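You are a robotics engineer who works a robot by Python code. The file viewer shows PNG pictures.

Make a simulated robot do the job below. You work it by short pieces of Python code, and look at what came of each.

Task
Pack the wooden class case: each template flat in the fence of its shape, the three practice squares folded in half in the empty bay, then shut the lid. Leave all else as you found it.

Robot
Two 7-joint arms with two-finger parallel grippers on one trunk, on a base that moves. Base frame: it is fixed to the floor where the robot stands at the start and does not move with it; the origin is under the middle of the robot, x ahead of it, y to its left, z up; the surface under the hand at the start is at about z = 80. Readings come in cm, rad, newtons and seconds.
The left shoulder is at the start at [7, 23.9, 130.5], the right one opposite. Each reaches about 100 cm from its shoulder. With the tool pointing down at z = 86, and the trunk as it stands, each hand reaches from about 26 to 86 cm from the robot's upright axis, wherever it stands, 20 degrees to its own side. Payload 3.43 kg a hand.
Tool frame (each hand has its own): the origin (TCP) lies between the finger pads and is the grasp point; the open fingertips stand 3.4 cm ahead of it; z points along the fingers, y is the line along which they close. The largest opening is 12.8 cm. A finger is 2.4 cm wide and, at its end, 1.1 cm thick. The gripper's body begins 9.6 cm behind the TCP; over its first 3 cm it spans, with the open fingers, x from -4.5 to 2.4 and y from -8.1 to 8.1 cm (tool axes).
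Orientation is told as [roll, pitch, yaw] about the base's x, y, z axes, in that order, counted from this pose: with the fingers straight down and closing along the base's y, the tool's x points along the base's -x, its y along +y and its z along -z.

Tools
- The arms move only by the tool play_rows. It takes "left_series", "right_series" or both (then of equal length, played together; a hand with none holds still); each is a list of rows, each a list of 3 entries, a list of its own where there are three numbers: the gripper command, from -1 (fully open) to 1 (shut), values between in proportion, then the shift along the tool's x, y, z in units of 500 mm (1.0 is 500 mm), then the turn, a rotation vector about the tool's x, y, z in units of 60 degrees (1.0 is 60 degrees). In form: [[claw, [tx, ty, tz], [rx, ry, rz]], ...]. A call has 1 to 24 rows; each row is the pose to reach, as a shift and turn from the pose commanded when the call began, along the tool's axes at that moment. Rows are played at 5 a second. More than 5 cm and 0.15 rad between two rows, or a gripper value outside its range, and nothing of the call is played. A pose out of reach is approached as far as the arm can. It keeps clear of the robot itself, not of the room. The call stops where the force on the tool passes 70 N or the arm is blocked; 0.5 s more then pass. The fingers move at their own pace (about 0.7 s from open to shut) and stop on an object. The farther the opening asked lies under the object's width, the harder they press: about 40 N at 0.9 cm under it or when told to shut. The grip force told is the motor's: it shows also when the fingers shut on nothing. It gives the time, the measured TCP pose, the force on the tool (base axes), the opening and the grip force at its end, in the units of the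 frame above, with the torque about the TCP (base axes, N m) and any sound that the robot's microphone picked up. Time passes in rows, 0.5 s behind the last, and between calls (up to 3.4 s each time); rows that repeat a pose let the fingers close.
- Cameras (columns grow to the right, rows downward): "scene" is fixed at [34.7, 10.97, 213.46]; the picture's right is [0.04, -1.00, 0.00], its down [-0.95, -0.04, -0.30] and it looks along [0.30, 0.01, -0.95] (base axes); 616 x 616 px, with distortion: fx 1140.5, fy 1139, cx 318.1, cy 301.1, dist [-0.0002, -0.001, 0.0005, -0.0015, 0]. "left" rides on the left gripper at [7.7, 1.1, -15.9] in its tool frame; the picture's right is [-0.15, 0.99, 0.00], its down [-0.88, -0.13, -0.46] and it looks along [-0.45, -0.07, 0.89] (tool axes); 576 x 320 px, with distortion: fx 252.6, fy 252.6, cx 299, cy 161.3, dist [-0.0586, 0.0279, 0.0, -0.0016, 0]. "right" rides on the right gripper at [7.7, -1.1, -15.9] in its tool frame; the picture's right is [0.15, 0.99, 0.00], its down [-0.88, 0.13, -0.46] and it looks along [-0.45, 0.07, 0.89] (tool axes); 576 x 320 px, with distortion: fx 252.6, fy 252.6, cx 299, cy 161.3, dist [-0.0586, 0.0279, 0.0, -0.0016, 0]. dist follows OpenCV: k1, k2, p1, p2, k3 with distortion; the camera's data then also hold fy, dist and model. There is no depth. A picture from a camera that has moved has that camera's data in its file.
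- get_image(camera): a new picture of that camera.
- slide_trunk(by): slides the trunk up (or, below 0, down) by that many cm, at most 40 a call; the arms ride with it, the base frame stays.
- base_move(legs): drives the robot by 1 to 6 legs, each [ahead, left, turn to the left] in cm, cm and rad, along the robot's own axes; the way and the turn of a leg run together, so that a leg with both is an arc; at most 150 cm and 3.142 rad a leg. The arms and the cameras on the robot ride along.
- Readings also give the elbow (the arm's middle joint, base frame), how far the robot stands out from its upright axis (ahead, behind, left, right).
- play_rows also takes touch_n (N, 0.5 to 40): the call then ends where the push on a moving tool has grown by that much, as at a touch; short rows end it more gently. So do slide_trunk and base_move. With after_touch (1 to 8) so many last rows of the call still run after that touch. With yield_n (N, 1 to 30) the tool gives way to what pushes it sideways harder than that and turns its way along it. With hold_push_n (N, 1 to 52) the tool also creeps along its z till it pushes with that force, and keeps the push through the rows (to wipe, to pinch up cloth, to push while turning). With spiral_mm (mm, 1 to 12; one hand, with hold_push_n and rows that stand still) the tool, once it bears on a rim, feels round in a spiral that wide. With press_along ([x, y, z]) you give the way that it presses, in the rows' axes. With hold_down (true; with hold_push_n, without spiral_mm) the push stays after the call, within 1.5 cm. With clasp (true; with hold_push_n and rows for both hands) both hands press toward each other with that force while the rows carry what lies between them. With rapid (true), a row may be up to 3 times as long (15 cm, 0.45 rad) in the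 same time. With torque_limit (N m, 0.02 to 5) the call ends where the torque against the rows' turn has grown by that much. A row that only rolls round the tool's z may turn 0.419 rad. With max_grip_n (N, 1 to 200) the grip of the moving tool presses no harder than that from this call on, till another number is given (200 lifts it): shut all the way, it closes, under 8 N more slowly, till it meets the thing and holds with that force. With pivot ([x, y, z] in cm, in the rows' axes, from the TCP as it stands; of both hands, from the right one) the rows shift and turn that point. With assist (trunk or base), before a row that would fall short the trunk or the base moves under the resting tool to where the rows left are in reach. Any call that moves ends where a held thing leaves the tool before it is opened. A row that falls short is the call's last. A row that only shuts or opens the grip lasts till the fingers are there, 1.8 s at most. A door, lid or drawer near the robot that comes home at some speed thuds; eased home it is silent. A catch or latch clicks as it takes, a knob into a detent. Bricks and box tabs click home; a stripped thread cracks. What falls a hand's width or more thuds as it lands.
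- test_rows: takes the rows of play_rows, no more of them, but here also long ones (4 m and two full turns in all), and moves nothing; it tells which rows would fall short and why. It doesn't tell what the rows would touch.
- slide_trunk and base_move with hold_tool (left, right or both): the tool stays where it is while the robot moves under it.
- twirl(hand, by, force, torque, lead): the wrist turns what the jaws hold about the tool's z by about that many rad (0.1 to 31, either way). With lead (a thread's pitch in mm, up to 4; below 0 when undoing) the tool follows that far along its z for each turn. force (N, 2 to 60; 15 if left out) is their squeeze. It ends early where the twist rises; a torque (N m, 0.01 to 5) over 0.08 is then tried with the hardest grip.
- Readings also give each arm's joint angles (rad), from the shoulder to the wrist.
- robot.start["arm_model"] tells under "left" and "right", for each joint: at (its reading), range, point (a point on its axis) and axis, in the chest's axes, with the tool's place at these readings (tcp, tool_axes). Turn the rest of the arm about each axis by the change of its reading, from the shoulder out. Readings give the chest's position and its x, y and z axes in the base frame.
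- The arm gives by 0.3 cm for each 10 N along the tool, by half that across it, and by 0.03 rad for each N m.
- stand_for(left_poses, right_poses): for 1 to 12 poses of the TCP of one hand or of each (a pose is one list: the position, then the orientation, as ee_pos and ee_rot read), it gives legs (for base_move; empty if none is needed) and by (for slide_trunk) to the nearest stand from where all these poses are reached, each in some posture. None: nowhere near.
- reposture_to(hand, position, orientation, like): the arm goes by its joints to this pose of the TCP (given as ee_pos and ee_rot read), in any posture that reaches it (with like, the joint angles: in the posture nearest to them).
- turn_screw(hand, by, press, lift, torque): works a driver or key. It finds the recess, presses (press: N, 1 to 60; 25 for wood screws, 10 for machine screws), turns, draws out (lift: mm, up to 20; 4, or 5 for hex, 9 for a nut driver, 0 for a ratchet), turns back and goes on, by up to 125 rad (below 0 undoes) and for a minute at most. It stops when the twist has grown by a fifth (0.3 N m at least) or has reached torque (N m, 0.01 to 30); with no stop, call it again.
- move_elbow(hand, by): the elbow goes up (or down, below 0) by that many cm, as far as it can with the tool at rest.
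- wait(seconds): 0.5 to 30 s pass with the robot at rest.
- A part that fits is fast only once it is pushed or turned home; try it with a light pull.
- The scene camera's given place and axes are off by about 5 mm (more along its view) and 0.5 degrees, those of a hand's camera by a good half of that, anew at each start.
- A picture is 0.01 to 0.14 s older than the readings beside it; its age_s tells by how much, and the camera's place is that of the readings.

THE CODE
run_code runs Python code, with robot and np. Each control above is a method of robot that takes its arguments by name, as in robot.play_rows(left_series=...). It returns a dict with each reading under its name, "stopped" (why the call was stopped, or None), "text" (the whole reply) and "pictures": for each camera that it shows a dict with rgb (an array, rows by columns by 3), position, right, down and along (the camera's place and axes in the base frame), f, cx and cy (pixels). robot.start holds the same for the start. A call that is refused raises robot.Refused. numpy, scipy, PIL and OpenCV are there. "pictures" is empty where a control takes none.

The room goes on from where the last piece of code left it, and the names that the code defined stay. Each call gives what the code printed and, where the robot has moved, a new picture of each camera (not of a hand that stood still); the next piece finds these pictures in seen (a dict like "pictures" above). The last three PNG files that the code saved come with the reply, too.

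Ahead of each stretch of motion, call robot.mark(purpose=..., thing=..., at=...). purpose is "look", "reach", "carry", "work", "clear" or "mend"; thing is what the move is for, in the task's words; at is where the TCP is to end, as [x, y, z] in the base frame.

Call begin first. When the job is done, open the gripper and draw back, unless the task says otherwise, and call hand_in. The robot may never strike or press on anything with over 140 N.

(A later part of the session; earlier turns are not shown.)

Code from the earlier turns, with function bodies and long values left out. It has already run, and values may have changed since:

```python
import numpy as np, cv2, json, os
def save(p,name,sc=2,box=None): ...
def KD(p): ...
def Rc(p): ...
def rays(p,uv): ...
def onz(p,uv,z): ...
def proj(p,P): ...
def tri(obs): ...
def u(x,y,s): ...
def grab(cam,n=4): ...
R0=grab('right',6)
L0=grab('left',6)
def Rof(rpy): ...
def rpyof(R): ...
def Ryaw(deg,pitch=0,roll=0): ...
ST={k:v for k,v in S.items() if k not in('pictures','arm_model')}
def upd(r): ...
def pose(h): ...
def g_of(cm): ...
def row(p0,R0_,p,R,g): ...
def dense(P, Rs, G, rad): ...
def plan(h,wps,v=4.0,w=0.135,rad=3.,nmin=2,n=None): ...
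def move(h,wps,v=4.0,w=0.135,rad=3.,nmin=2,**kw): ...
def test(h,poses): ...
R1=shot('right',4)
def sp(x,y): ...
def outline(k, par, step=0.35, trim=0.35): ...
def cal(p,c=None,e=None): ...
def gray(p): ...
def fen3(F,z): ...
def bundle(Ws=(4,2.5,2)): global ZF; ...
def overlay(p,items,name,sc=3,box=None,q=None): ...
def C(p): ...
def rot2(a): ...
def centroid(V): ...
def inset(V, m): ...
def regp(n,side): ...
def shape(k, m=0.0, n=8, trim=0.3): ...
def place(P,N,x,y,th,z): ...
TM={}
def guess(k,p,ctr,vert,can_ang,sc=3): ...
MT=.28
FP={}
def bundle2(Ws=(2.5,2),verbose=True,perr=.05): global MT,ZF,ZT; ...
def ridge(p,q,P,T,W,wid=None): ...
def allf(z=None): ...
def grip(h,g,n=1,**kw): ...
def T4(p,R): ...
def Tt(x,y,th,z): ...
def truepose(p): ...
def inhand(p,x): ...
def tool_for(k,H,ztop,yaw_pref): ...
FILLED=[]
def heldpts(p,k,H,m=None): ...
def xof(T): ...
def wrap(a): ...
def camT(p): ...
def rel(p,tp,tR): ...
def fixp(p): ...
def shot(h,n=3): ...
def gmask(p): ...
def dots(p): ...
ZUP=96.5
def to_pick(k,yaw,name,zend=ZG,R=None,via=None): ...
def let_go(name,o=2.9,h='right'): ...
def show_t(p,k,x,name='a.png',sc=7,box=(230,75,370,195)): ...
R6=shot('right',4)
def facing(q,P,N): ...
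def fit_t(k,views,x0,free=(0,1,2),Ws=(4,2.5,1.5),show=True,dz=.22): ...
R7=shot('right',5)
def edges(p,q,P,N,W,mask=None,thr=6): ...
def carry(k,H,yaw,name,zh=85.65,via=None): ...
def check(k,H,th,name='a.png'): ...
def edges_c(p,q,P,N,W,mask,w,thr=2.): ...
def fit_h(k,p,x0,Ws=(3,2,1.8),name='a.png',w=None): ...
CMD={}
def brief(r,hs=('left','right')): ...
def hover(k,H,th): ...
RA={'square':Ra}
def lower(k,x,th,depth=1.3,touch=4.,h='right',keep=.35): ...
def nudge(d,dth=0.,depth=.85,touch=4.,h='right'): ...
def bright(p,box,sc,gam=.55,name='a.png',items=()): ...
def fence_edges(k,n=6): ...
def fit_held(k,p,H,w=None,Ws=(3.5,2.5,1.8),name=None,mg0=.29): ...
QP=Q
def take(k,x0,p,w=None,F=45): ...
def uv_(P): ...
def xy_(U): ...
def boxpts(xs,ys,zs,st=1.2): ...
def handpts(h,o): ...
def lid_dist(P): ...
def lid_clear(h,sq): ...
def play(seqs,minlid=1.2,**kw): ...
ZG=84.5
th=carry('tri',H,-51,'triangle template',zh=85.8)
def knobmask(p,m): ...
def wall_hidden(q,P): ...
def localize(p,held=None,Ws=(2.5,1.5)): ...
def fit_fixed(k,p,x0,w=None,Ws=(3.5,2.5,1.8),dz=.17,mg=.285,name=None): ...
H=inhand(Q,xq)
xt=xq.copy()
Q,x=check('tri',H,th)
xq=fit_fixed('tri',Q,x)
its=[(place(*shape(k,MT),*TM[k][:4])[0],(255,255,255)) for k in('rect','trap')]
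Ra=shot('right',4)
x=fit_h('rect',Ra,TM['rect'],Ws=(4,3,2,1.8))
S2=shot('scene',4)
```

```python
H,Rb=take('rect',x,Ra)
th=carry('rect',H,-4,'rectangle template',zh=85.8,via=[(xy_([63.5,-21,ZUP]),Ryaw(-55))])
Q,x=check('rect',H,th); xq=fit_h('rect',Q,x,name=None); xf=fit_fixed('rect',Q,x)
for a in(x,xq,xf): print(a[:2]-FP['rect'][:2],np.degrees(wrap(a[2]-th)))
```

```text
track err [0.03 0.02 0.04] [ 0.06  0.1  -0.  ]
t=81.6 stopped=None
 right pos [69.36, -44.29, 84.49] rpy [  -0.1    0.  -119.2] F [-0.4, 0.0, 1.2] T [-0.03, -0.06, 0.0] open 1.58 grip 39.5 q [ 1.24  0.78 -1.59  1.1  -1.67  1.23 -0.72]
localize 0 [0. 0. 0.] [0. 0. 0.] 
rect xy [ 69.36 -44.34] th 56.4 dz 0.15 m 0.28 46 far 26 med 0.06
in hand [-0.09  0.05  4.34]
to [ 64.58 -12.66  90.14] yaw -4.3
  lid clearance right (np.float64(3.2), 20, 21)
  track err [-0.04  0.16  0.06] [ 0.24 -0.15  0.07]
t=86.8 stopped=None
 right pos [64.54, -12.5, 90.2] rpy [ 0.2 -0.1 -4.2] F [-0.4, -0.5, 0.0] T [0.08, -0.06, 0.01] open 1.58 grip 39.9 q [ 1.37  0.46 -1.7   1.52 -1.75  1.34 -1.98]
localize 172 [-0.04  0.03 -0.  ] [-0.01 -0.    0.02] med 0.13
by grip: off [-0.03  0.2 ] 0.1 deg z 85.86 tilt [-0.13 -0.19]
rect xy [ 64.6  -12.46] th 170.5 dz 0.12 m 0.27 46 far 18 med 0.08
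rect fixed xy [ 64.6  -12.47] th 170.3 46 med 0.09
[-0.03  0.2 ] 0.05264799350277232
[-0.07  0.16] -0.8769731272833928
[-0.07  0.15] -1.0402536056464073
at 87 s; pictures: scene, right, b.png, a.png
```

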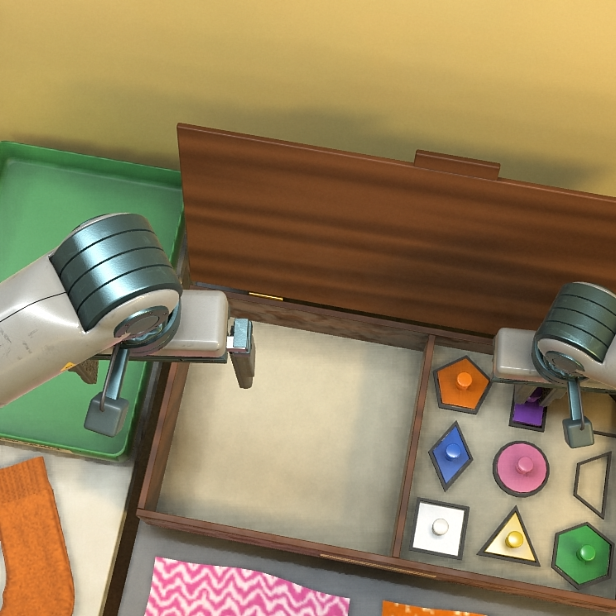

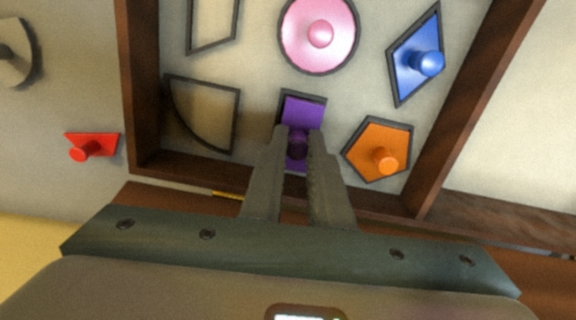

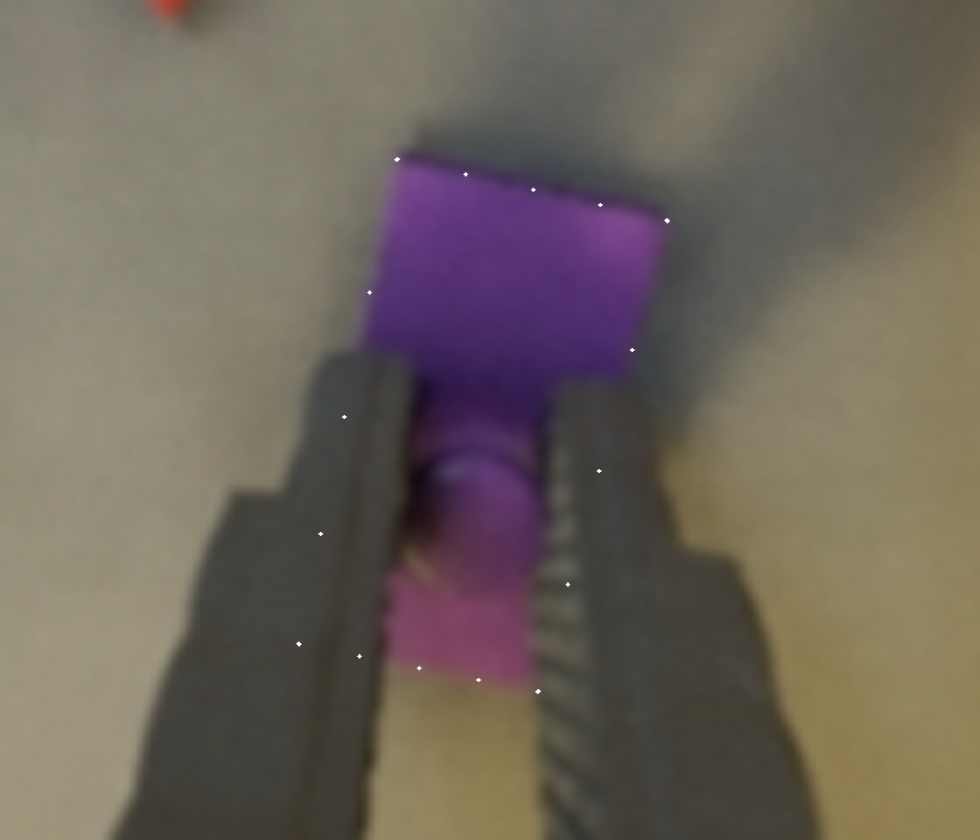

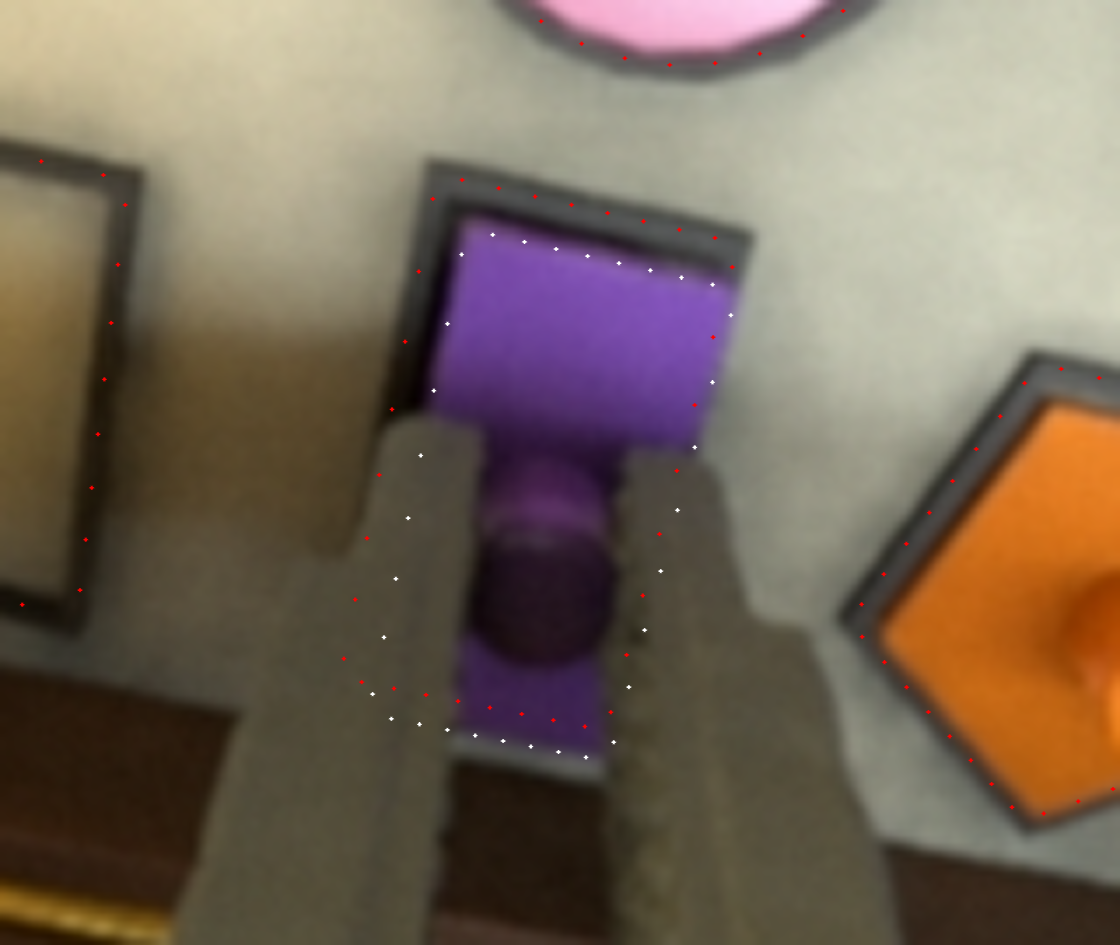

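```python
QR_=Q
CMD['right']=None; xt=(x+xq+xf)/3; xt[2]=th+np.radians(-.7); H=inhand(Q,xt); xt[0]+=.04
r=lower('rect',xt,th,depth=xt[3]-84.76+.55)
Q,x=check('rect',H,th); xq=fit_fixed('rect',Q,x); print(xq[:2]-FP['rect'][:2],np.degrees(wrap(xq[2]-th)))
bright(Q,(245,80,345,180),9,name='a.png',gam=.8,items=fence_edges('rect'))
TM['trap']=fit_fixed('trap',QR_,TM['trap'])
```

```text
lid clearance right (np.float64(2.8), 9, 10)
  track err [ 0.04 -0.09  0.  ] [-0.11  0.01 -0.24]
t=89.4 stopped=stopped in row 10 (right hand): the force on the tool changed by as much as was asked; the commanded pose now lies on the row's line, as far along as the tool got
 right pos [64.6, -12.76, 89.09] rpy [ 0.1 -0.1 -3.7] F [-0.1, 0.2, 1.0] T [0.0, -0.04, 0.01] open 1.58 grip 39.8 q [ 1.35  0.46 -1.7   1.5  -1.76  1.33 -2.  ]
localize 171 [-0.01  0.03  0.01] [-0.02 -0.01  0.04] med 0.13
by grip: off [ 0.01 -0.1 ] -0.2 deg z 84.75 tilt [0.03 0.04]
rect fixed xy [ 64.73 -12.69] th 171.9 45 med 0.09
[ 0.06 -0.07] 0.4720053906148723
trap fixed xy [ 69.21 -35.2 ] th -86.0 72 med 0.12
at 89 s; pictures: scene, right, a.png
```

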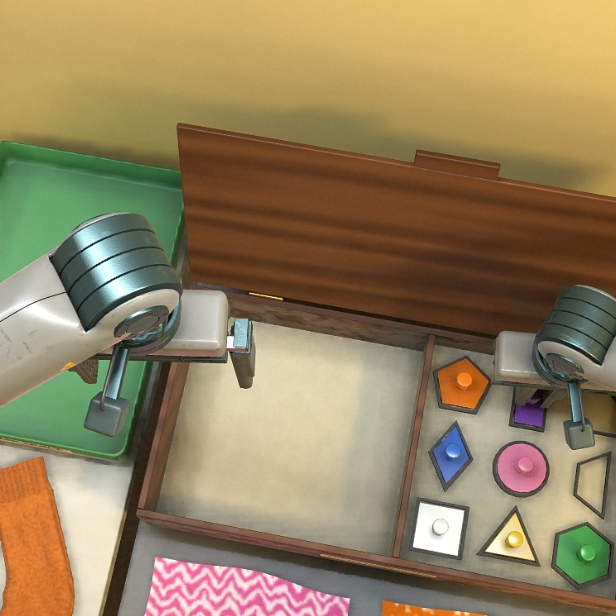

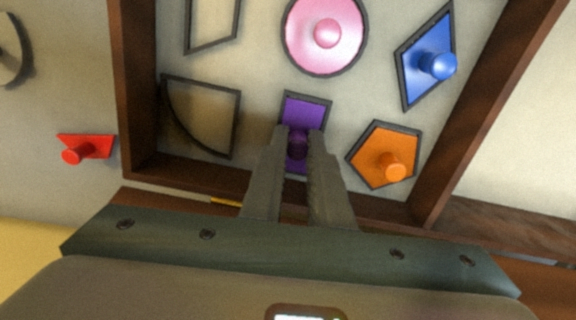

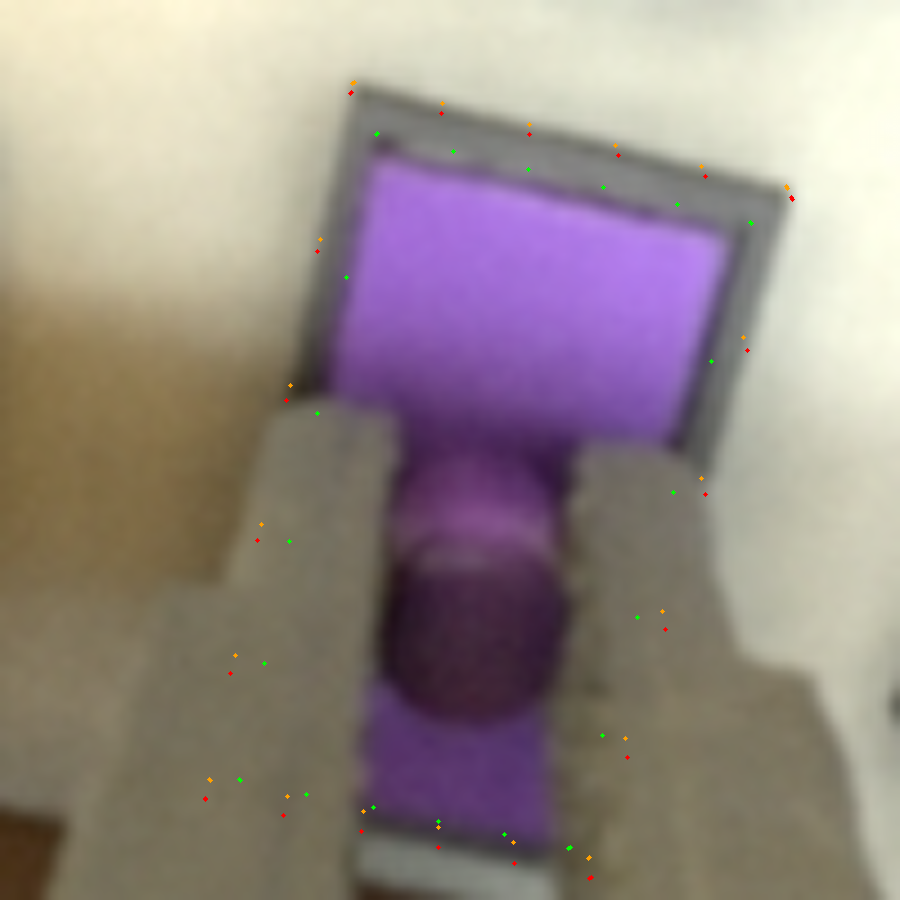

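```python
let_go('rectangle template'); FILLED.append('rect'); CMD['right']=None
r=to_pick('trap',-58,'trapezoid template',zend=ZG,via=[(xy_([64.5,-19,ZUP-1.5]),Ryaw(-35),g_of(3.4))])
Ra=shot('right',4); RA['trap']=Ra; localize(Ra); x=fit_h('trap',Ra,TM['trap'],Ws=(4,3,2,1.8)); print(x[:2]-truepose(Ra)[:2,3])
S2=shot('scene',4); save(S2,'c.png',5,(395,340,616,616))
```

```text
t=89.7 stopped=None
 right pos [64.61, -12.73, 89.08] rpy [ 0.1  0.  -3.7] F [0.4, 0.0, 0.4] T [0.0, 0.09, 0.0] open 2.87 grip 0.1 q [ 1.35  0.46 -1.7   1.5  -1.76  1.33 -2.  ]
  lid clearance right (np.float64(0.9), 8, 13)
Traceback (most recent call last):
  File "code44", line 3, in <module>
    r=to_pick('trap',-58,'trapezoid template',zend=ZG,via=[(xy_([64.5,-19,ZUP-1.5]),Ryaw(-35),g_of(3.4))])
  File "code19", line 11, in to_pick
    return play({'right':sq})
  File "code36", line 26, in play
    assert c[0]>=minlid,'too near the lid'
           ^^^^^^^^^^^^
AssertionError: too near the lid
at 90 s; pictures: scene, right
```

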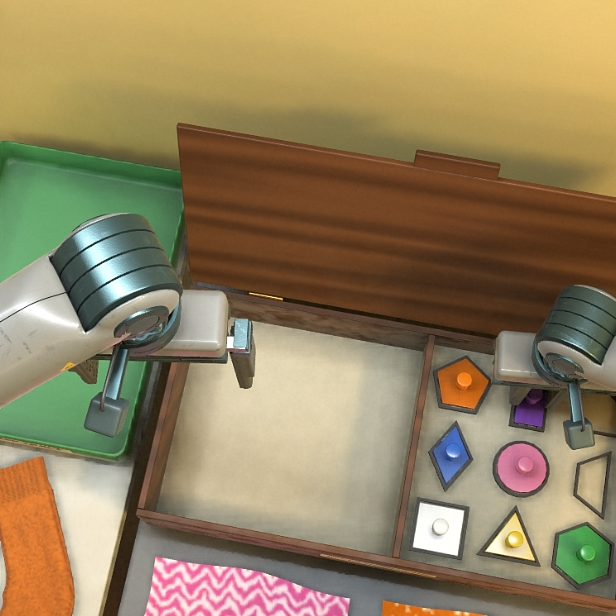

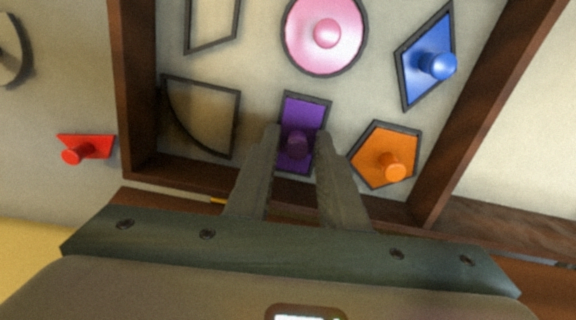

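```python
xt=TM['trap']; print(uv_([xt[0],xt[1],0]))
for y in(-40,-50,-58,-64,-70,-76):
    print(y,[round(lid_dist(np.array([xt[0],xt[1],z])+handpts('right',3.8)@Ryaw(y).T),1) for z in(84.5,90,95)])
p0,R_=pose('right')
for y in(-58,-64,-70):
  for via in([64.5,-23,-50],[65,-24,-55],[64,-22,-58]):
    sq=plan('right',[((p0[0],p0[1],95),R_),(xy_([via[0],via[1],95]),Ryaw(via[2])),((xt[0],xt[1],94.5),Ryaw(y),g_of(3.8)),((xt[0],xt[1],84.5),Ryaw(y))],rad=3.5)
    print(y,via,lid_clear('right',sq))
```

```text
[ 73.75 -24.3    0.  ]
-40 [np.float64(1.1), np.float64(1.1), np.float64(1.1)]
-50 [np.float64(2.0), np.float64(1.5), np.float64(1.5)]
-58 [np.float64(3.1), np.float64(2.2), np.float64(2.0)]
-64 [np.float64(3.3), np.float64(3.0), np.float64(2.5)]
-70 [np.float64(3.0), np.float64(3.6), np.float64(3.2)]
-76 [np.float64(2.3), np.float64(3.5), np.float64(4.0)]
-58 [64.5, -23, -50] (np.float64(1.5), 9, 14)
-58 [65, -24, -55] (np.float64(1.9), 9, 14)
-58 [64, -22, -58] (np.float64(1.4), 10, 15)
-64 [64.5, -23, -50] (np.float64(1.9), 9, 14)
-64 [65, -24, -55] (np.float64(2.1), 6, 14)
-64 [64, -22, -58] (np.float64(1.7), 10, 15)
-70 [64.5, -23, -50] (np.float64(2.3), 9, 14)
-70 [65, -24, -55] (np.float64(2.1), 6, 14)
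-70 [64, -22, -58] (np.float64(2.1), 10, 15)
at 90 s; pictures: none, as the robot has not moved
```

```python
r=to_pick('trap',-70,'trapezoid template',zend=ZG,via=[(xy_([64.5,-23,ZUP-1.5]),Ryaw(-50),g_of(3.4))])
Ra=shot('right',4); RA['trap']=Ra; localize(Ra); x=fit_h('trap',Ra,TM['trap'],Ws=(4,3,2,1.8)); print(x[:2]-truepose(Ra)[:2,3])
S2=shot('scene',4); save(S2,'c.png',5,(395,340,616,616))
```

```text
lid clearance right (np.float64(2.3), 9, 14)
  track err [ 0.03 -0.05  0.04] [0.  0.  0.1]
t=93.5 stopped=None
 right pos [69.24, -35.25, 84.54] rpy [  0.    0.  -69.9] F [0.2, 0.4, -0.1] T [-0.07, 0.03, 0.01] open 3.76 grip 0.0 q [ 1.26  0.7  -1.63  1.22 -1.72  1.24 -1.37]
localize 0 [0. 0. 0.] [0. 0. 0.] 
trap xy [ 69.14 -35.25] th -86.4 dz 0.16 m 0.28 73 far 39 med 0.10
[-0.09 -0.03]
at 94 s; pictures: scene, right, a.png, c.png
```

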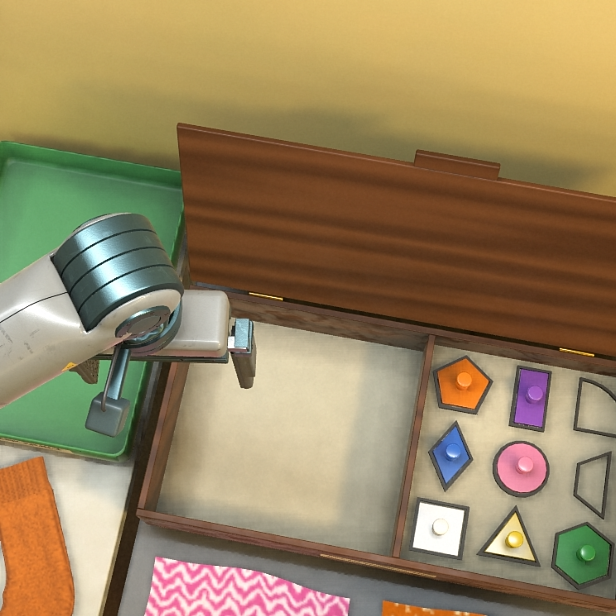

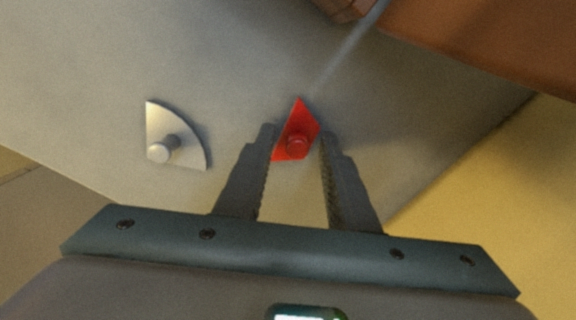

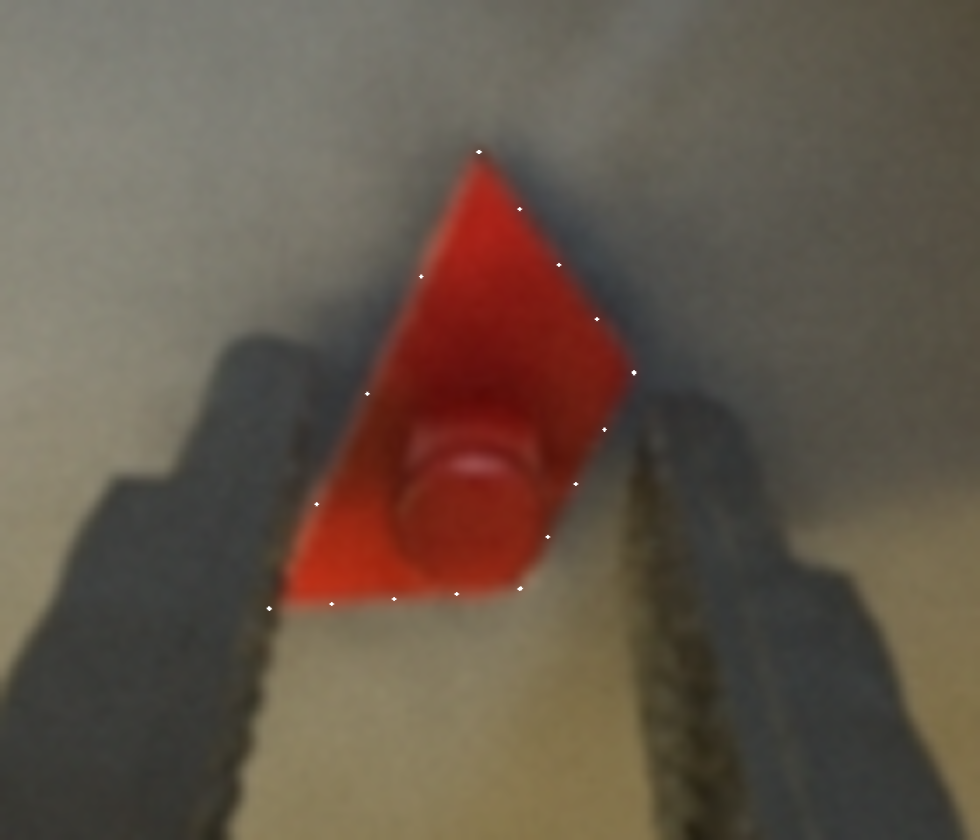

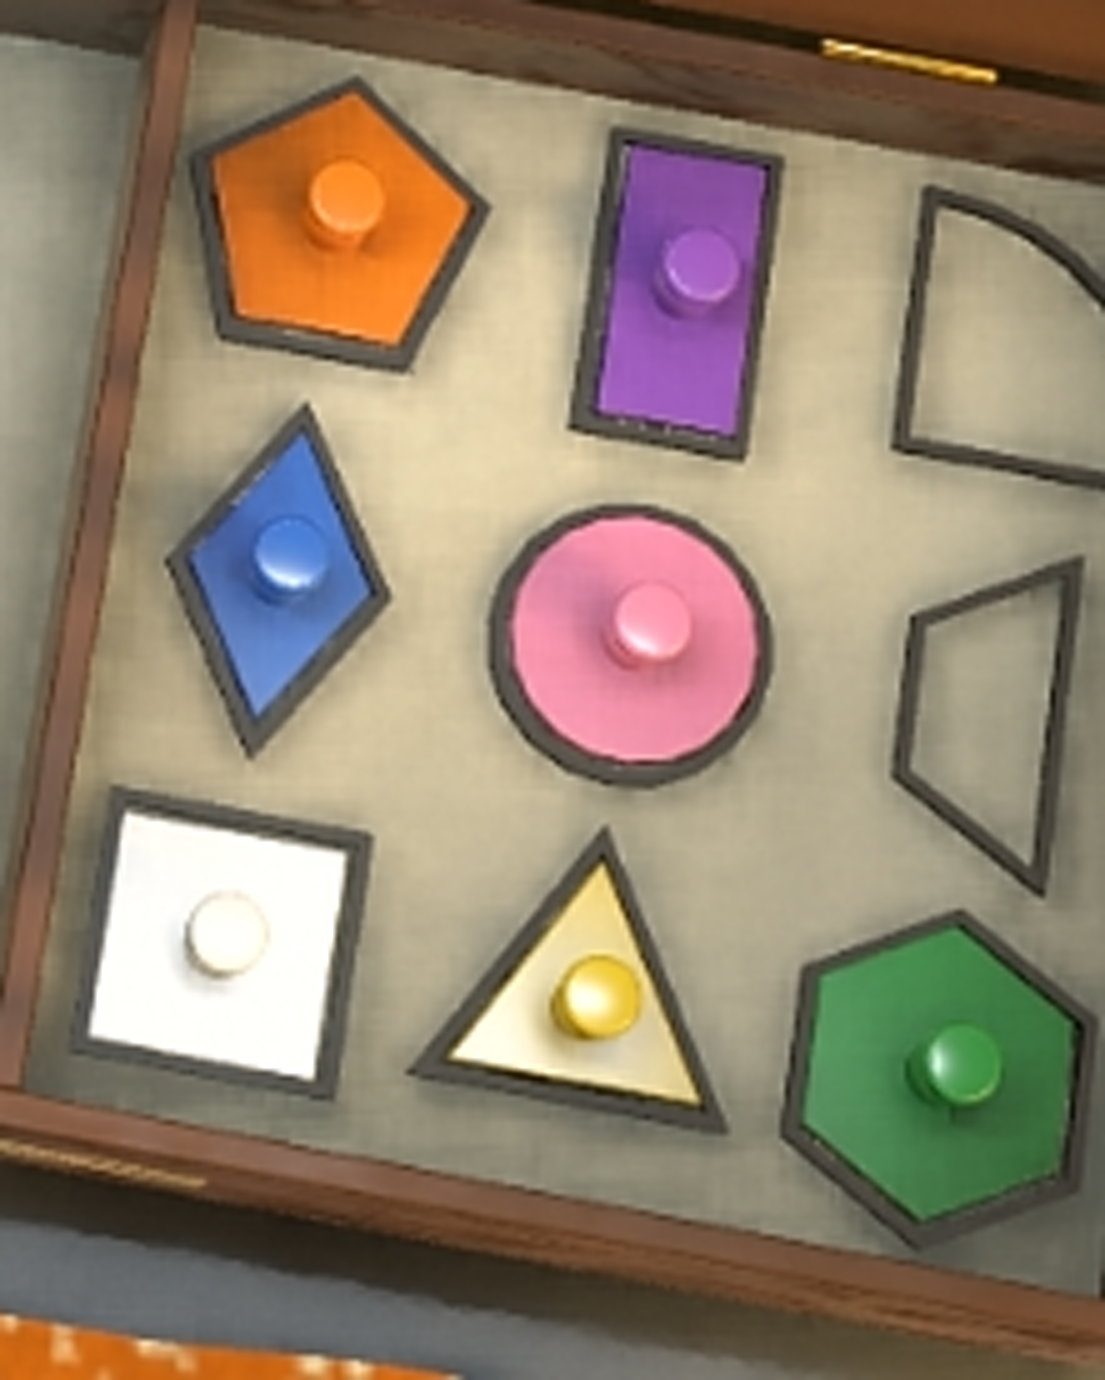

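```python
H,Rb=take('trap',x,Ra)
xb=fit_fixed('trap',Rb,x); H=inhand(Rb,xb)
th=carry('trap',H,8,'trapezoid template',zh=85.8,via=[(xy_([64.5,-22.5,ZUP]),Ryaw(-45))])
Q,x=check('trap',H,th); xq=fit_h('trap',Q,x,name=None); xf=fit_fixed('trap',Q,x)
for a in(x,xq,xf): print(a[:2]-FP['trap'][:2],np.degrees(wrap(a[2]-th)))
```

```text
t=94.3 stopped=None
 right pos [69.25, -35.14, 84.52] rpy [  0.    0.  -69.9] F [0.0, 0.0, 0.1] T [-0.04, 0.0, 0.0] open 1.56 grip 40.0 q [ 1.26  0.7  -1.63  1.22 -1.72  1.24 -1.37]
localize 0 [0. 0. 0.] [0. 0. 0.] 
trap xy [ 69.18 -35.21] th -86.0 dz 0.15 m 0.28 39 far 11 med 0.07
in hand [-0.08 -0.08  4.36]
trap fixed xy [ 69.18 -35.21] th -85.9 39 med 0.07
to [ 55.1  -19.43  90.16] yaw 7.3
  lid clearance right (np.float64(2.1), 3, 16)
  track err [-0.04  0.04 -0.04] [-0.22  0.11 -0.13]
t=98.1 stopped=None
 right pos [55.06, -19.39, 90.12] rpy [-0.2  0.1  7.2] F [0.1, -0.1, 0.2] T [0.02, 0.04, 0.01] open 1.56 grip 39.8 q [ 1.35  0.7  -1.73  1.89 -1.84  1.35 -2.03]
localize 183 [-0.01 -0.01 -0.05] [-0.06  0.06  0.02] med 0.10
by grip: off [-0.04 -0.01] -0.2 deg z 85.73 tilt [0.14 0.26]
trap xy [ 55.1 -19.5] th -8.6 dz 0.15 m 0.28 38 far 10 med 0.13
trap fixed xy [ 55.1  -19.49] th -8.4 38 med 0.09
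[-0.04 -0.01] -0.1815111816308514
[-0.09 -0.  ] 0.10841035127686176
[-0.09  0.01] 0.31700874078129293
at 98 s; pictures: scene, right, b.png, a.png
```

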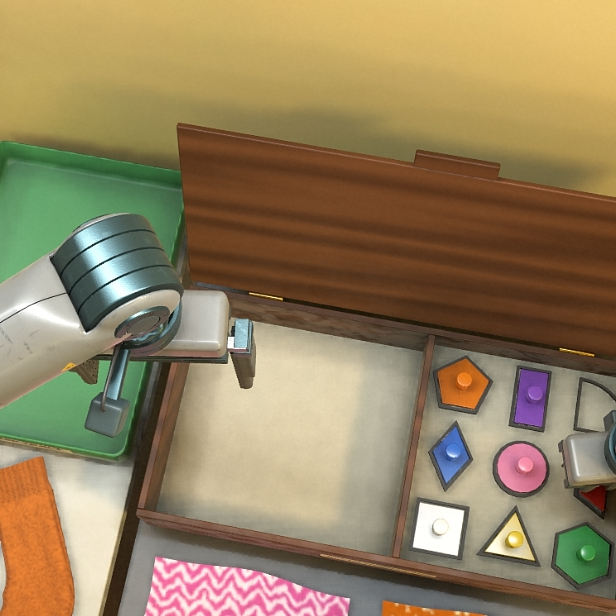

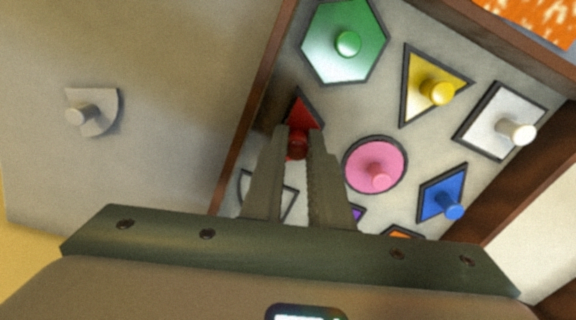

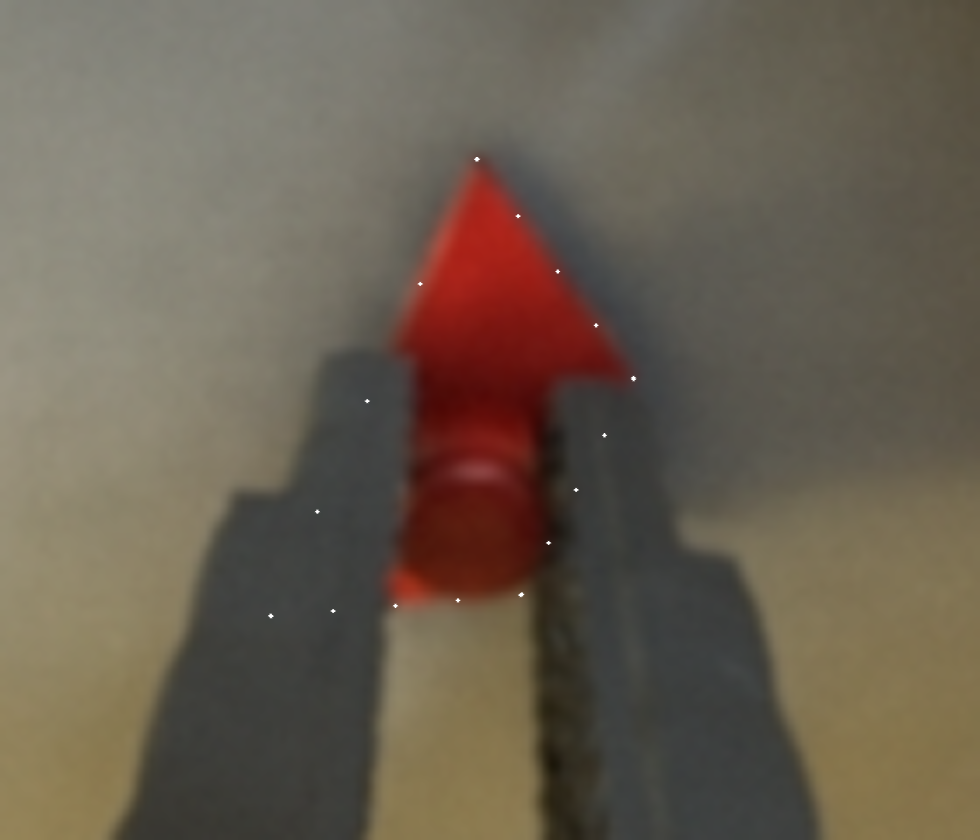

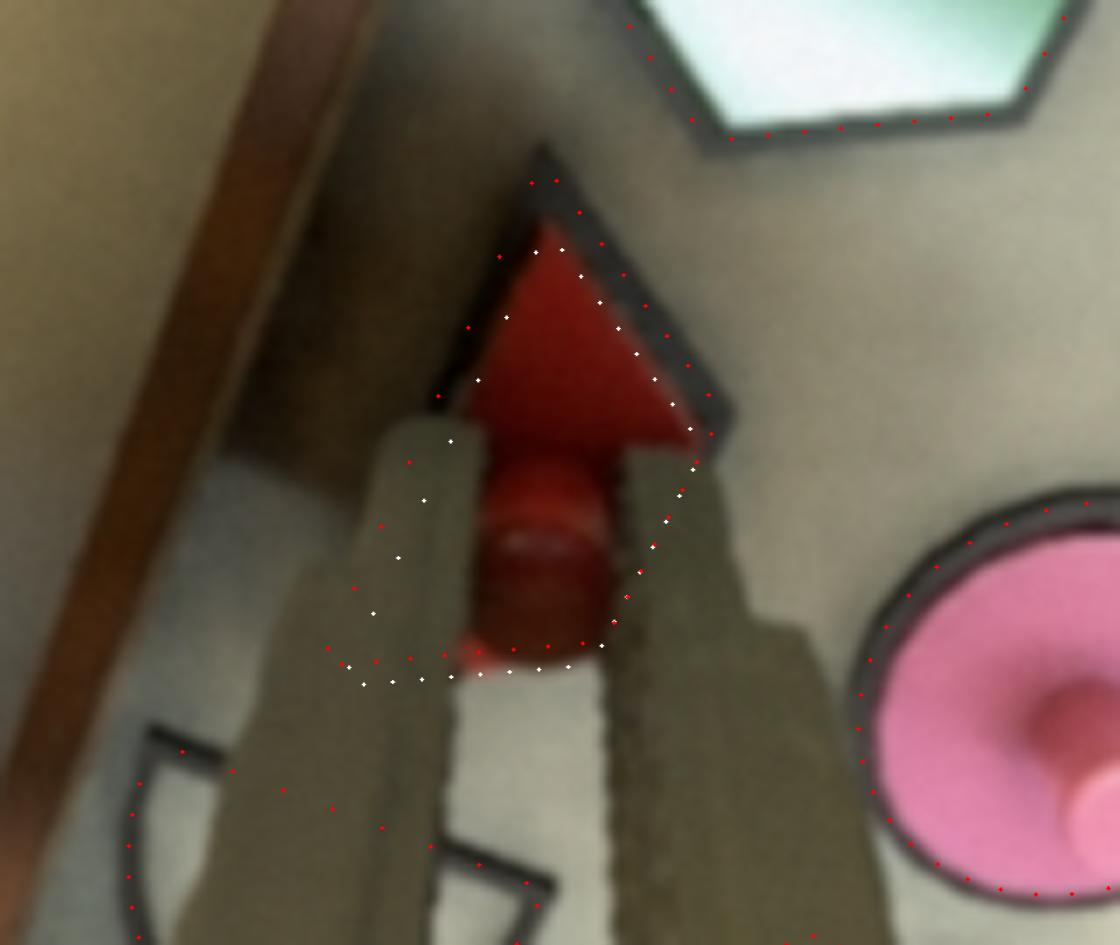

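```python
QT=Q
CMD['right']=None; xt=(x+xq+xf)/3; H=inhand(Q,xt); xt[0]+=.05
r=lower('trap',xt,th,depth=xt[3]-84.76+.55)
Q,x=check('trap',H,th); xq=fit_fixed('trap',Q,x); print(xq[:2]-FP['trap'][:2],np.degrees(wrap(xq[2]-th)))
bright(Q,(245,75,345,180),9,name='a.png',gam=.8,items=fence_edges('trap'))
xk=fit_t('quart',[R0,R1,R6,R7,RA['rect'],RA['trap'],QT],TM['quart'],Ws=(3,2,1.5))
for p in(R6,RA['rect'],RA['trap'],QT): fit_t('quart',[p],xk,free=(0,1,2,4),Ws=(3,2,1.5))
TM['quart']=xk
overlay(RA['trap'],[(place(*shape('quart',MT),*xk[:4])[0],(255,0,0))],'b.png',9,(130,88,225,185))
```

```text
track err [ 0.05 -0.01  0.  ] [-0.    0.    0.08]
t=100.5 stopped=stopped in row 9 (right hand): the force on the tool changed by as much as was asked; the commanded pose now lies on the row's line, as far along as the tool got
 right pos [55.13, -19.4, 89.11] rpy [-0.2  0.1  7.2] F [0.1, 0.1, 0.5] T [-0.03, 0.02, 0.0] open 1.56 grip 40.0 q [ 1.33  0.7  -1.73  1.88 -1.85  1.34 -2.04]
localize 175 [-0.02 -0.01 -0.05] [-0.07  0.06  0.03] med 0.11
by grip: off [ 0.01 -0.01] 0.1 deg z 84.71 tilt [-0.01  0.02]
trap fixed xy [ 55.25 -19.47] th -8.4 38 med 0.10
[0.06 0.02] 0.2772752587355244
quart xy [ 59.98 -40.69] th -254.5 z 80.16 m 0.281 [30, 25, 30, 29, 20, 19, 26] med 0.30
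quart xy [ 59.98 -40.67] th -255.1 z 80.16 m 0.305 [30] med 0.21
quart xy [ 59.74 -40.71] th -256.0 z 80.16 m 0.322 [30] med 0.10
quart xy [ 59.87 -40.76] th -255.6 z 80.16 m 0.350 [31] med 0.05
quart xy [ 60.01 -40.65] th -255.0 z 80.16 m 0.347 [28] med 0.12
at 100 s; pictures: scene, right, a.png, b.png
```

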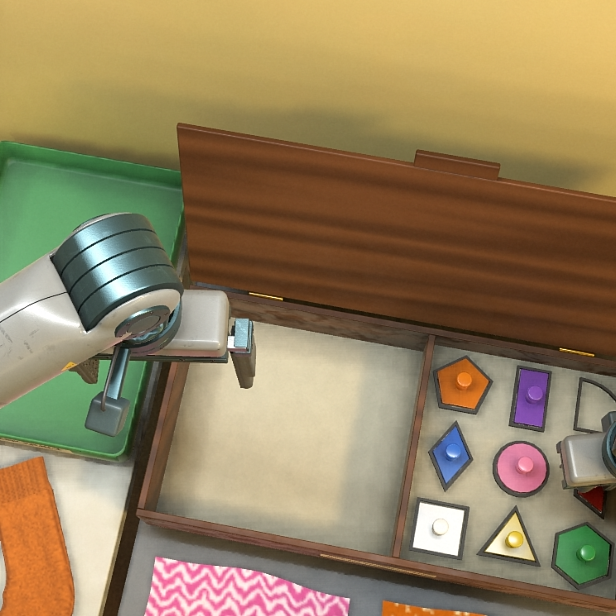

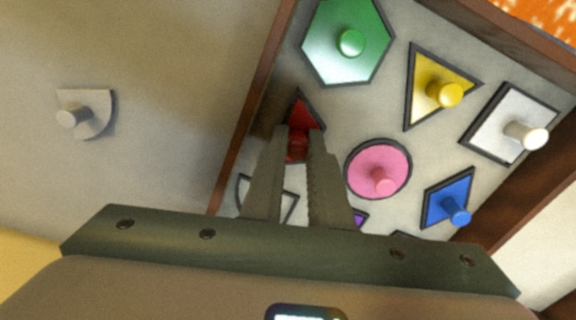

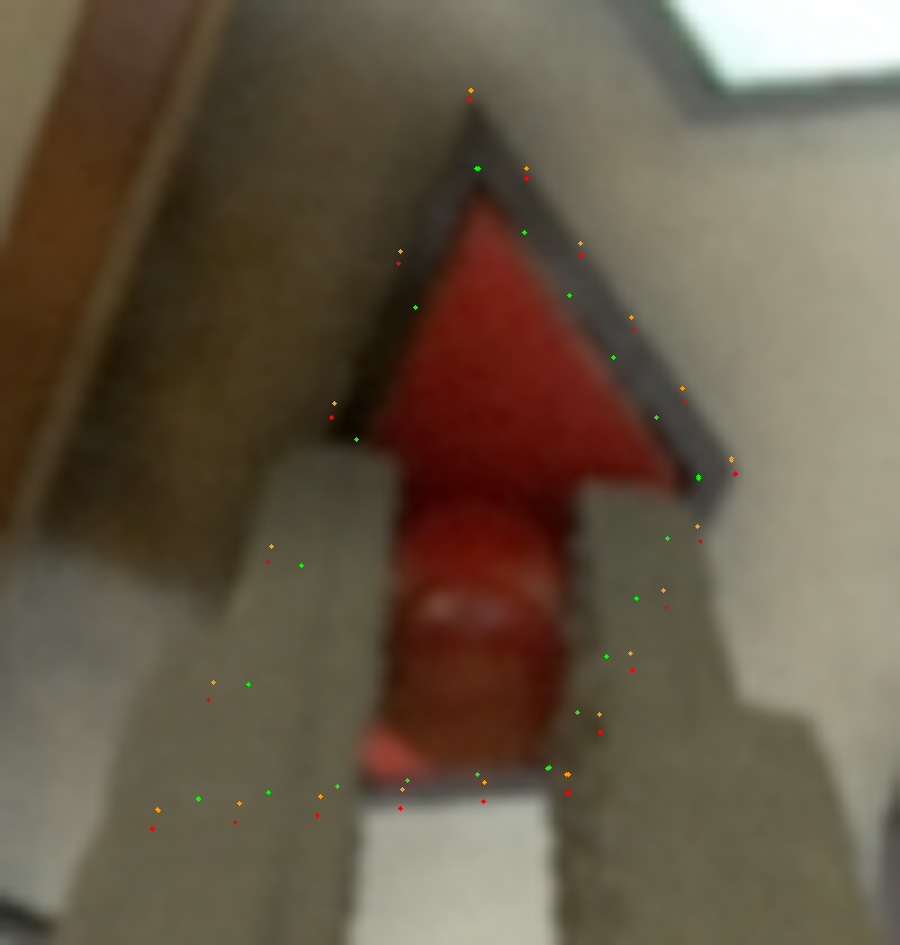

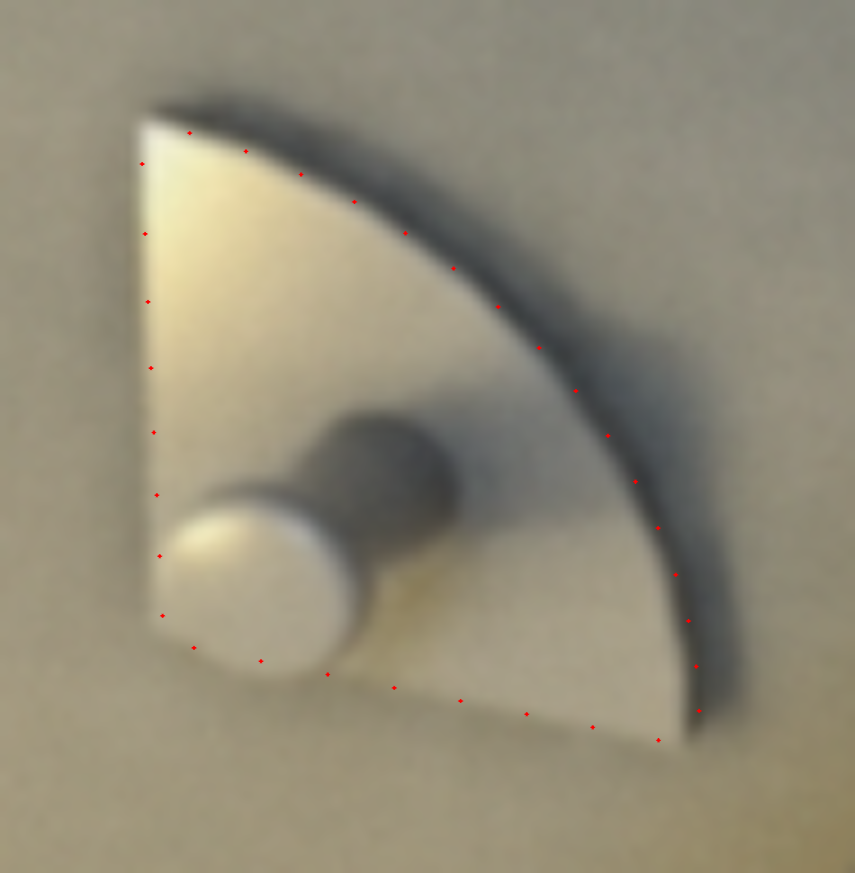

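```python
xk=TM['quart']; f=FP['quart']
for pit in(0,8,10,12,15):
    for y in(-180,-189):
        R=Ryaw(y,pit); p=np.array([f[0],f[1],86.5])+R@[0,0,-2.6]
        print(pit,y,round(lid_dist(p+handpts('right',2.9)@R.T),1),end=' | ')
    print()
R=Ryaw(-74,12); pk=np.array([xk[0],xk[1],82])+R@[0,0,-2.6]; R2_=Ryaw(-187,12); pp=np.array([f[0],f[1],86.6])+R2_@[0,0,-2.6]
print(test('right',[(pk+[0,0,10],R),(pk,R),(pk+[0,0,11],R),(xy_([63,-22,96.5]),Ryaw(-140,12)),(pp+[0,0,7],R2_),(pp,R2_)]))
def dry(h,start,wps,**kw):
    keep={k:ST[k] for k in(h+'_ee_pos',h+'_ee_rot')}; ST[h+'_ee_pos']=list(start[0]); ST[h+'_ee_rot']=list(rpyof(start[1]))
    try: return plan(h,wps,**kw)
    finally: ST.update(keep)
for via in([63,-22,-140],[62,-20,-150],[64,-23,-160]):
    sq=dry('right',(pk,R),[((pk[0],pk[1],ZUP),R),(xy_([via[0],via[1],ZUP]),Ryaw(via[2],12)),((pp[0],pp[1],ZUP),R2_),(pp,R2_)],rad=3.5); print(via,lid_clear('right',sq))
```

```text
0 -180 0.0 | 0 -189 0.0 | 
8 -180 1.7 | 8 -189 1.8 | 
10 -180 2.4 | 10 -189 2.5 | 
12 -180 3.0 | 12 -189 3.1 | 
15 -180 4.0 | 15 -189 4.1 | 
right hand would fall short: row 5, 6 (row 5: joint 7 at its end (1 is at the shoulder); short by 4.4 cm and 2.077 rad; another posture of the arm reaches the last pose; with assist the robot looks for a place from which the rows are in reach)
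[63, -22, -140] (np.float64(3.1), 20, 21)
[62, -20, -150] (np.float64(3.1), 20, 21)
[64, -23, -160] (np.float64(3.1), 20, 21)
at 100 s; pictures: scene
```

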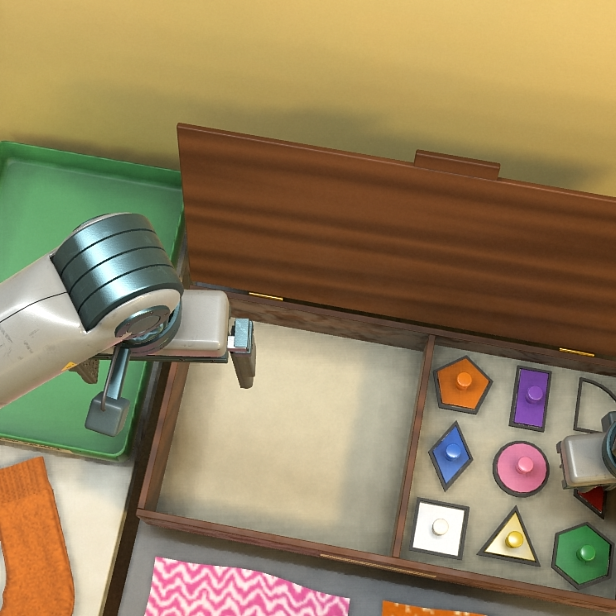

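```python
let_go('trapezoid template',o=2.6); FILLED.append('trap'); CMD['right']=None
def to_pick(k,R,name,zend,o=2.6):
    x=TM[k]; p0,R_=pose('right'); tip=np.array([x[0],x[1],zend+0.])+(R@[0,0,-2.6]-[0,0,2.6])
    robot.mark(purpose='reach',thing=name,at=[float(v) for v in tip])
    return move('right',[((p0[0],p0[1],ZUP-1.5),R_,g_of(o)),((tip[0],tip[1],ZUP-2),R,g_of(3.8)),(tip,R,g_of(3.8))],rad=3.5)
TM['quart'][:2]=[59.88,-40.74]
r=to_pick('quart',Ryaw(-74,12),'quarter-circle template',84.65)
Ra=shot('right',5); RA['quart']=Ra; localize(Ra); x=fit_h('quart',Ra,TM['quart'],Ws=(4,3,2,1.8)); print(x[:2]-truepose(Ra)[:2,3]-(truepose(Ra)[:3,:3]@[0,0,2.6])[:2])
S2=shot('scene',4); save(S2,'c.png',5,(395,340,616,616))
print(test('right',[(pk+[0,0,11],R),(xy_([63,-22,96.5]),Ryaw(-140,12)),(pp+[0,0,7],R2_),(pp,R2_)]))
```

```text
t=101.0 stopped=None
 right pos [55.13, -19.39, 89.11] rpy [-0.2  0.1  7.2] F [0.1, 0.2, 0.5] T [-0.04, 0.03, 0.01] open 2.55 grip 0.1 q [ 1.33  0.7  -1.73  1.88 -1.85  1.34 -2.04]
  track err [ 0.05 -0.11 -0.04] [ 0.23 -0.05  0.06]
t=105.0 stopped=None
 right pos [60.08, -41.37, 84.55] rpy [  0.1  12.2 -73.9] F [-0.7, 0.0, 0.8] T [0.0, -0.13, 0.0] open 3.86 grip 0.1 q [ 1.2   0.97 -1.61  1.42 -1.51  1.16 -1.46]
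localize 0 [0. 0. 0.] [0. 0. 0.] 
quart xy [ 59.87 -40.55] th -255.7 dz 0.15 m 0.29 44 far 28 med 0.11
[-0.06  0.26]
every row is in reach
at 105 s; pictures: scene, right, a.png, c.png
```

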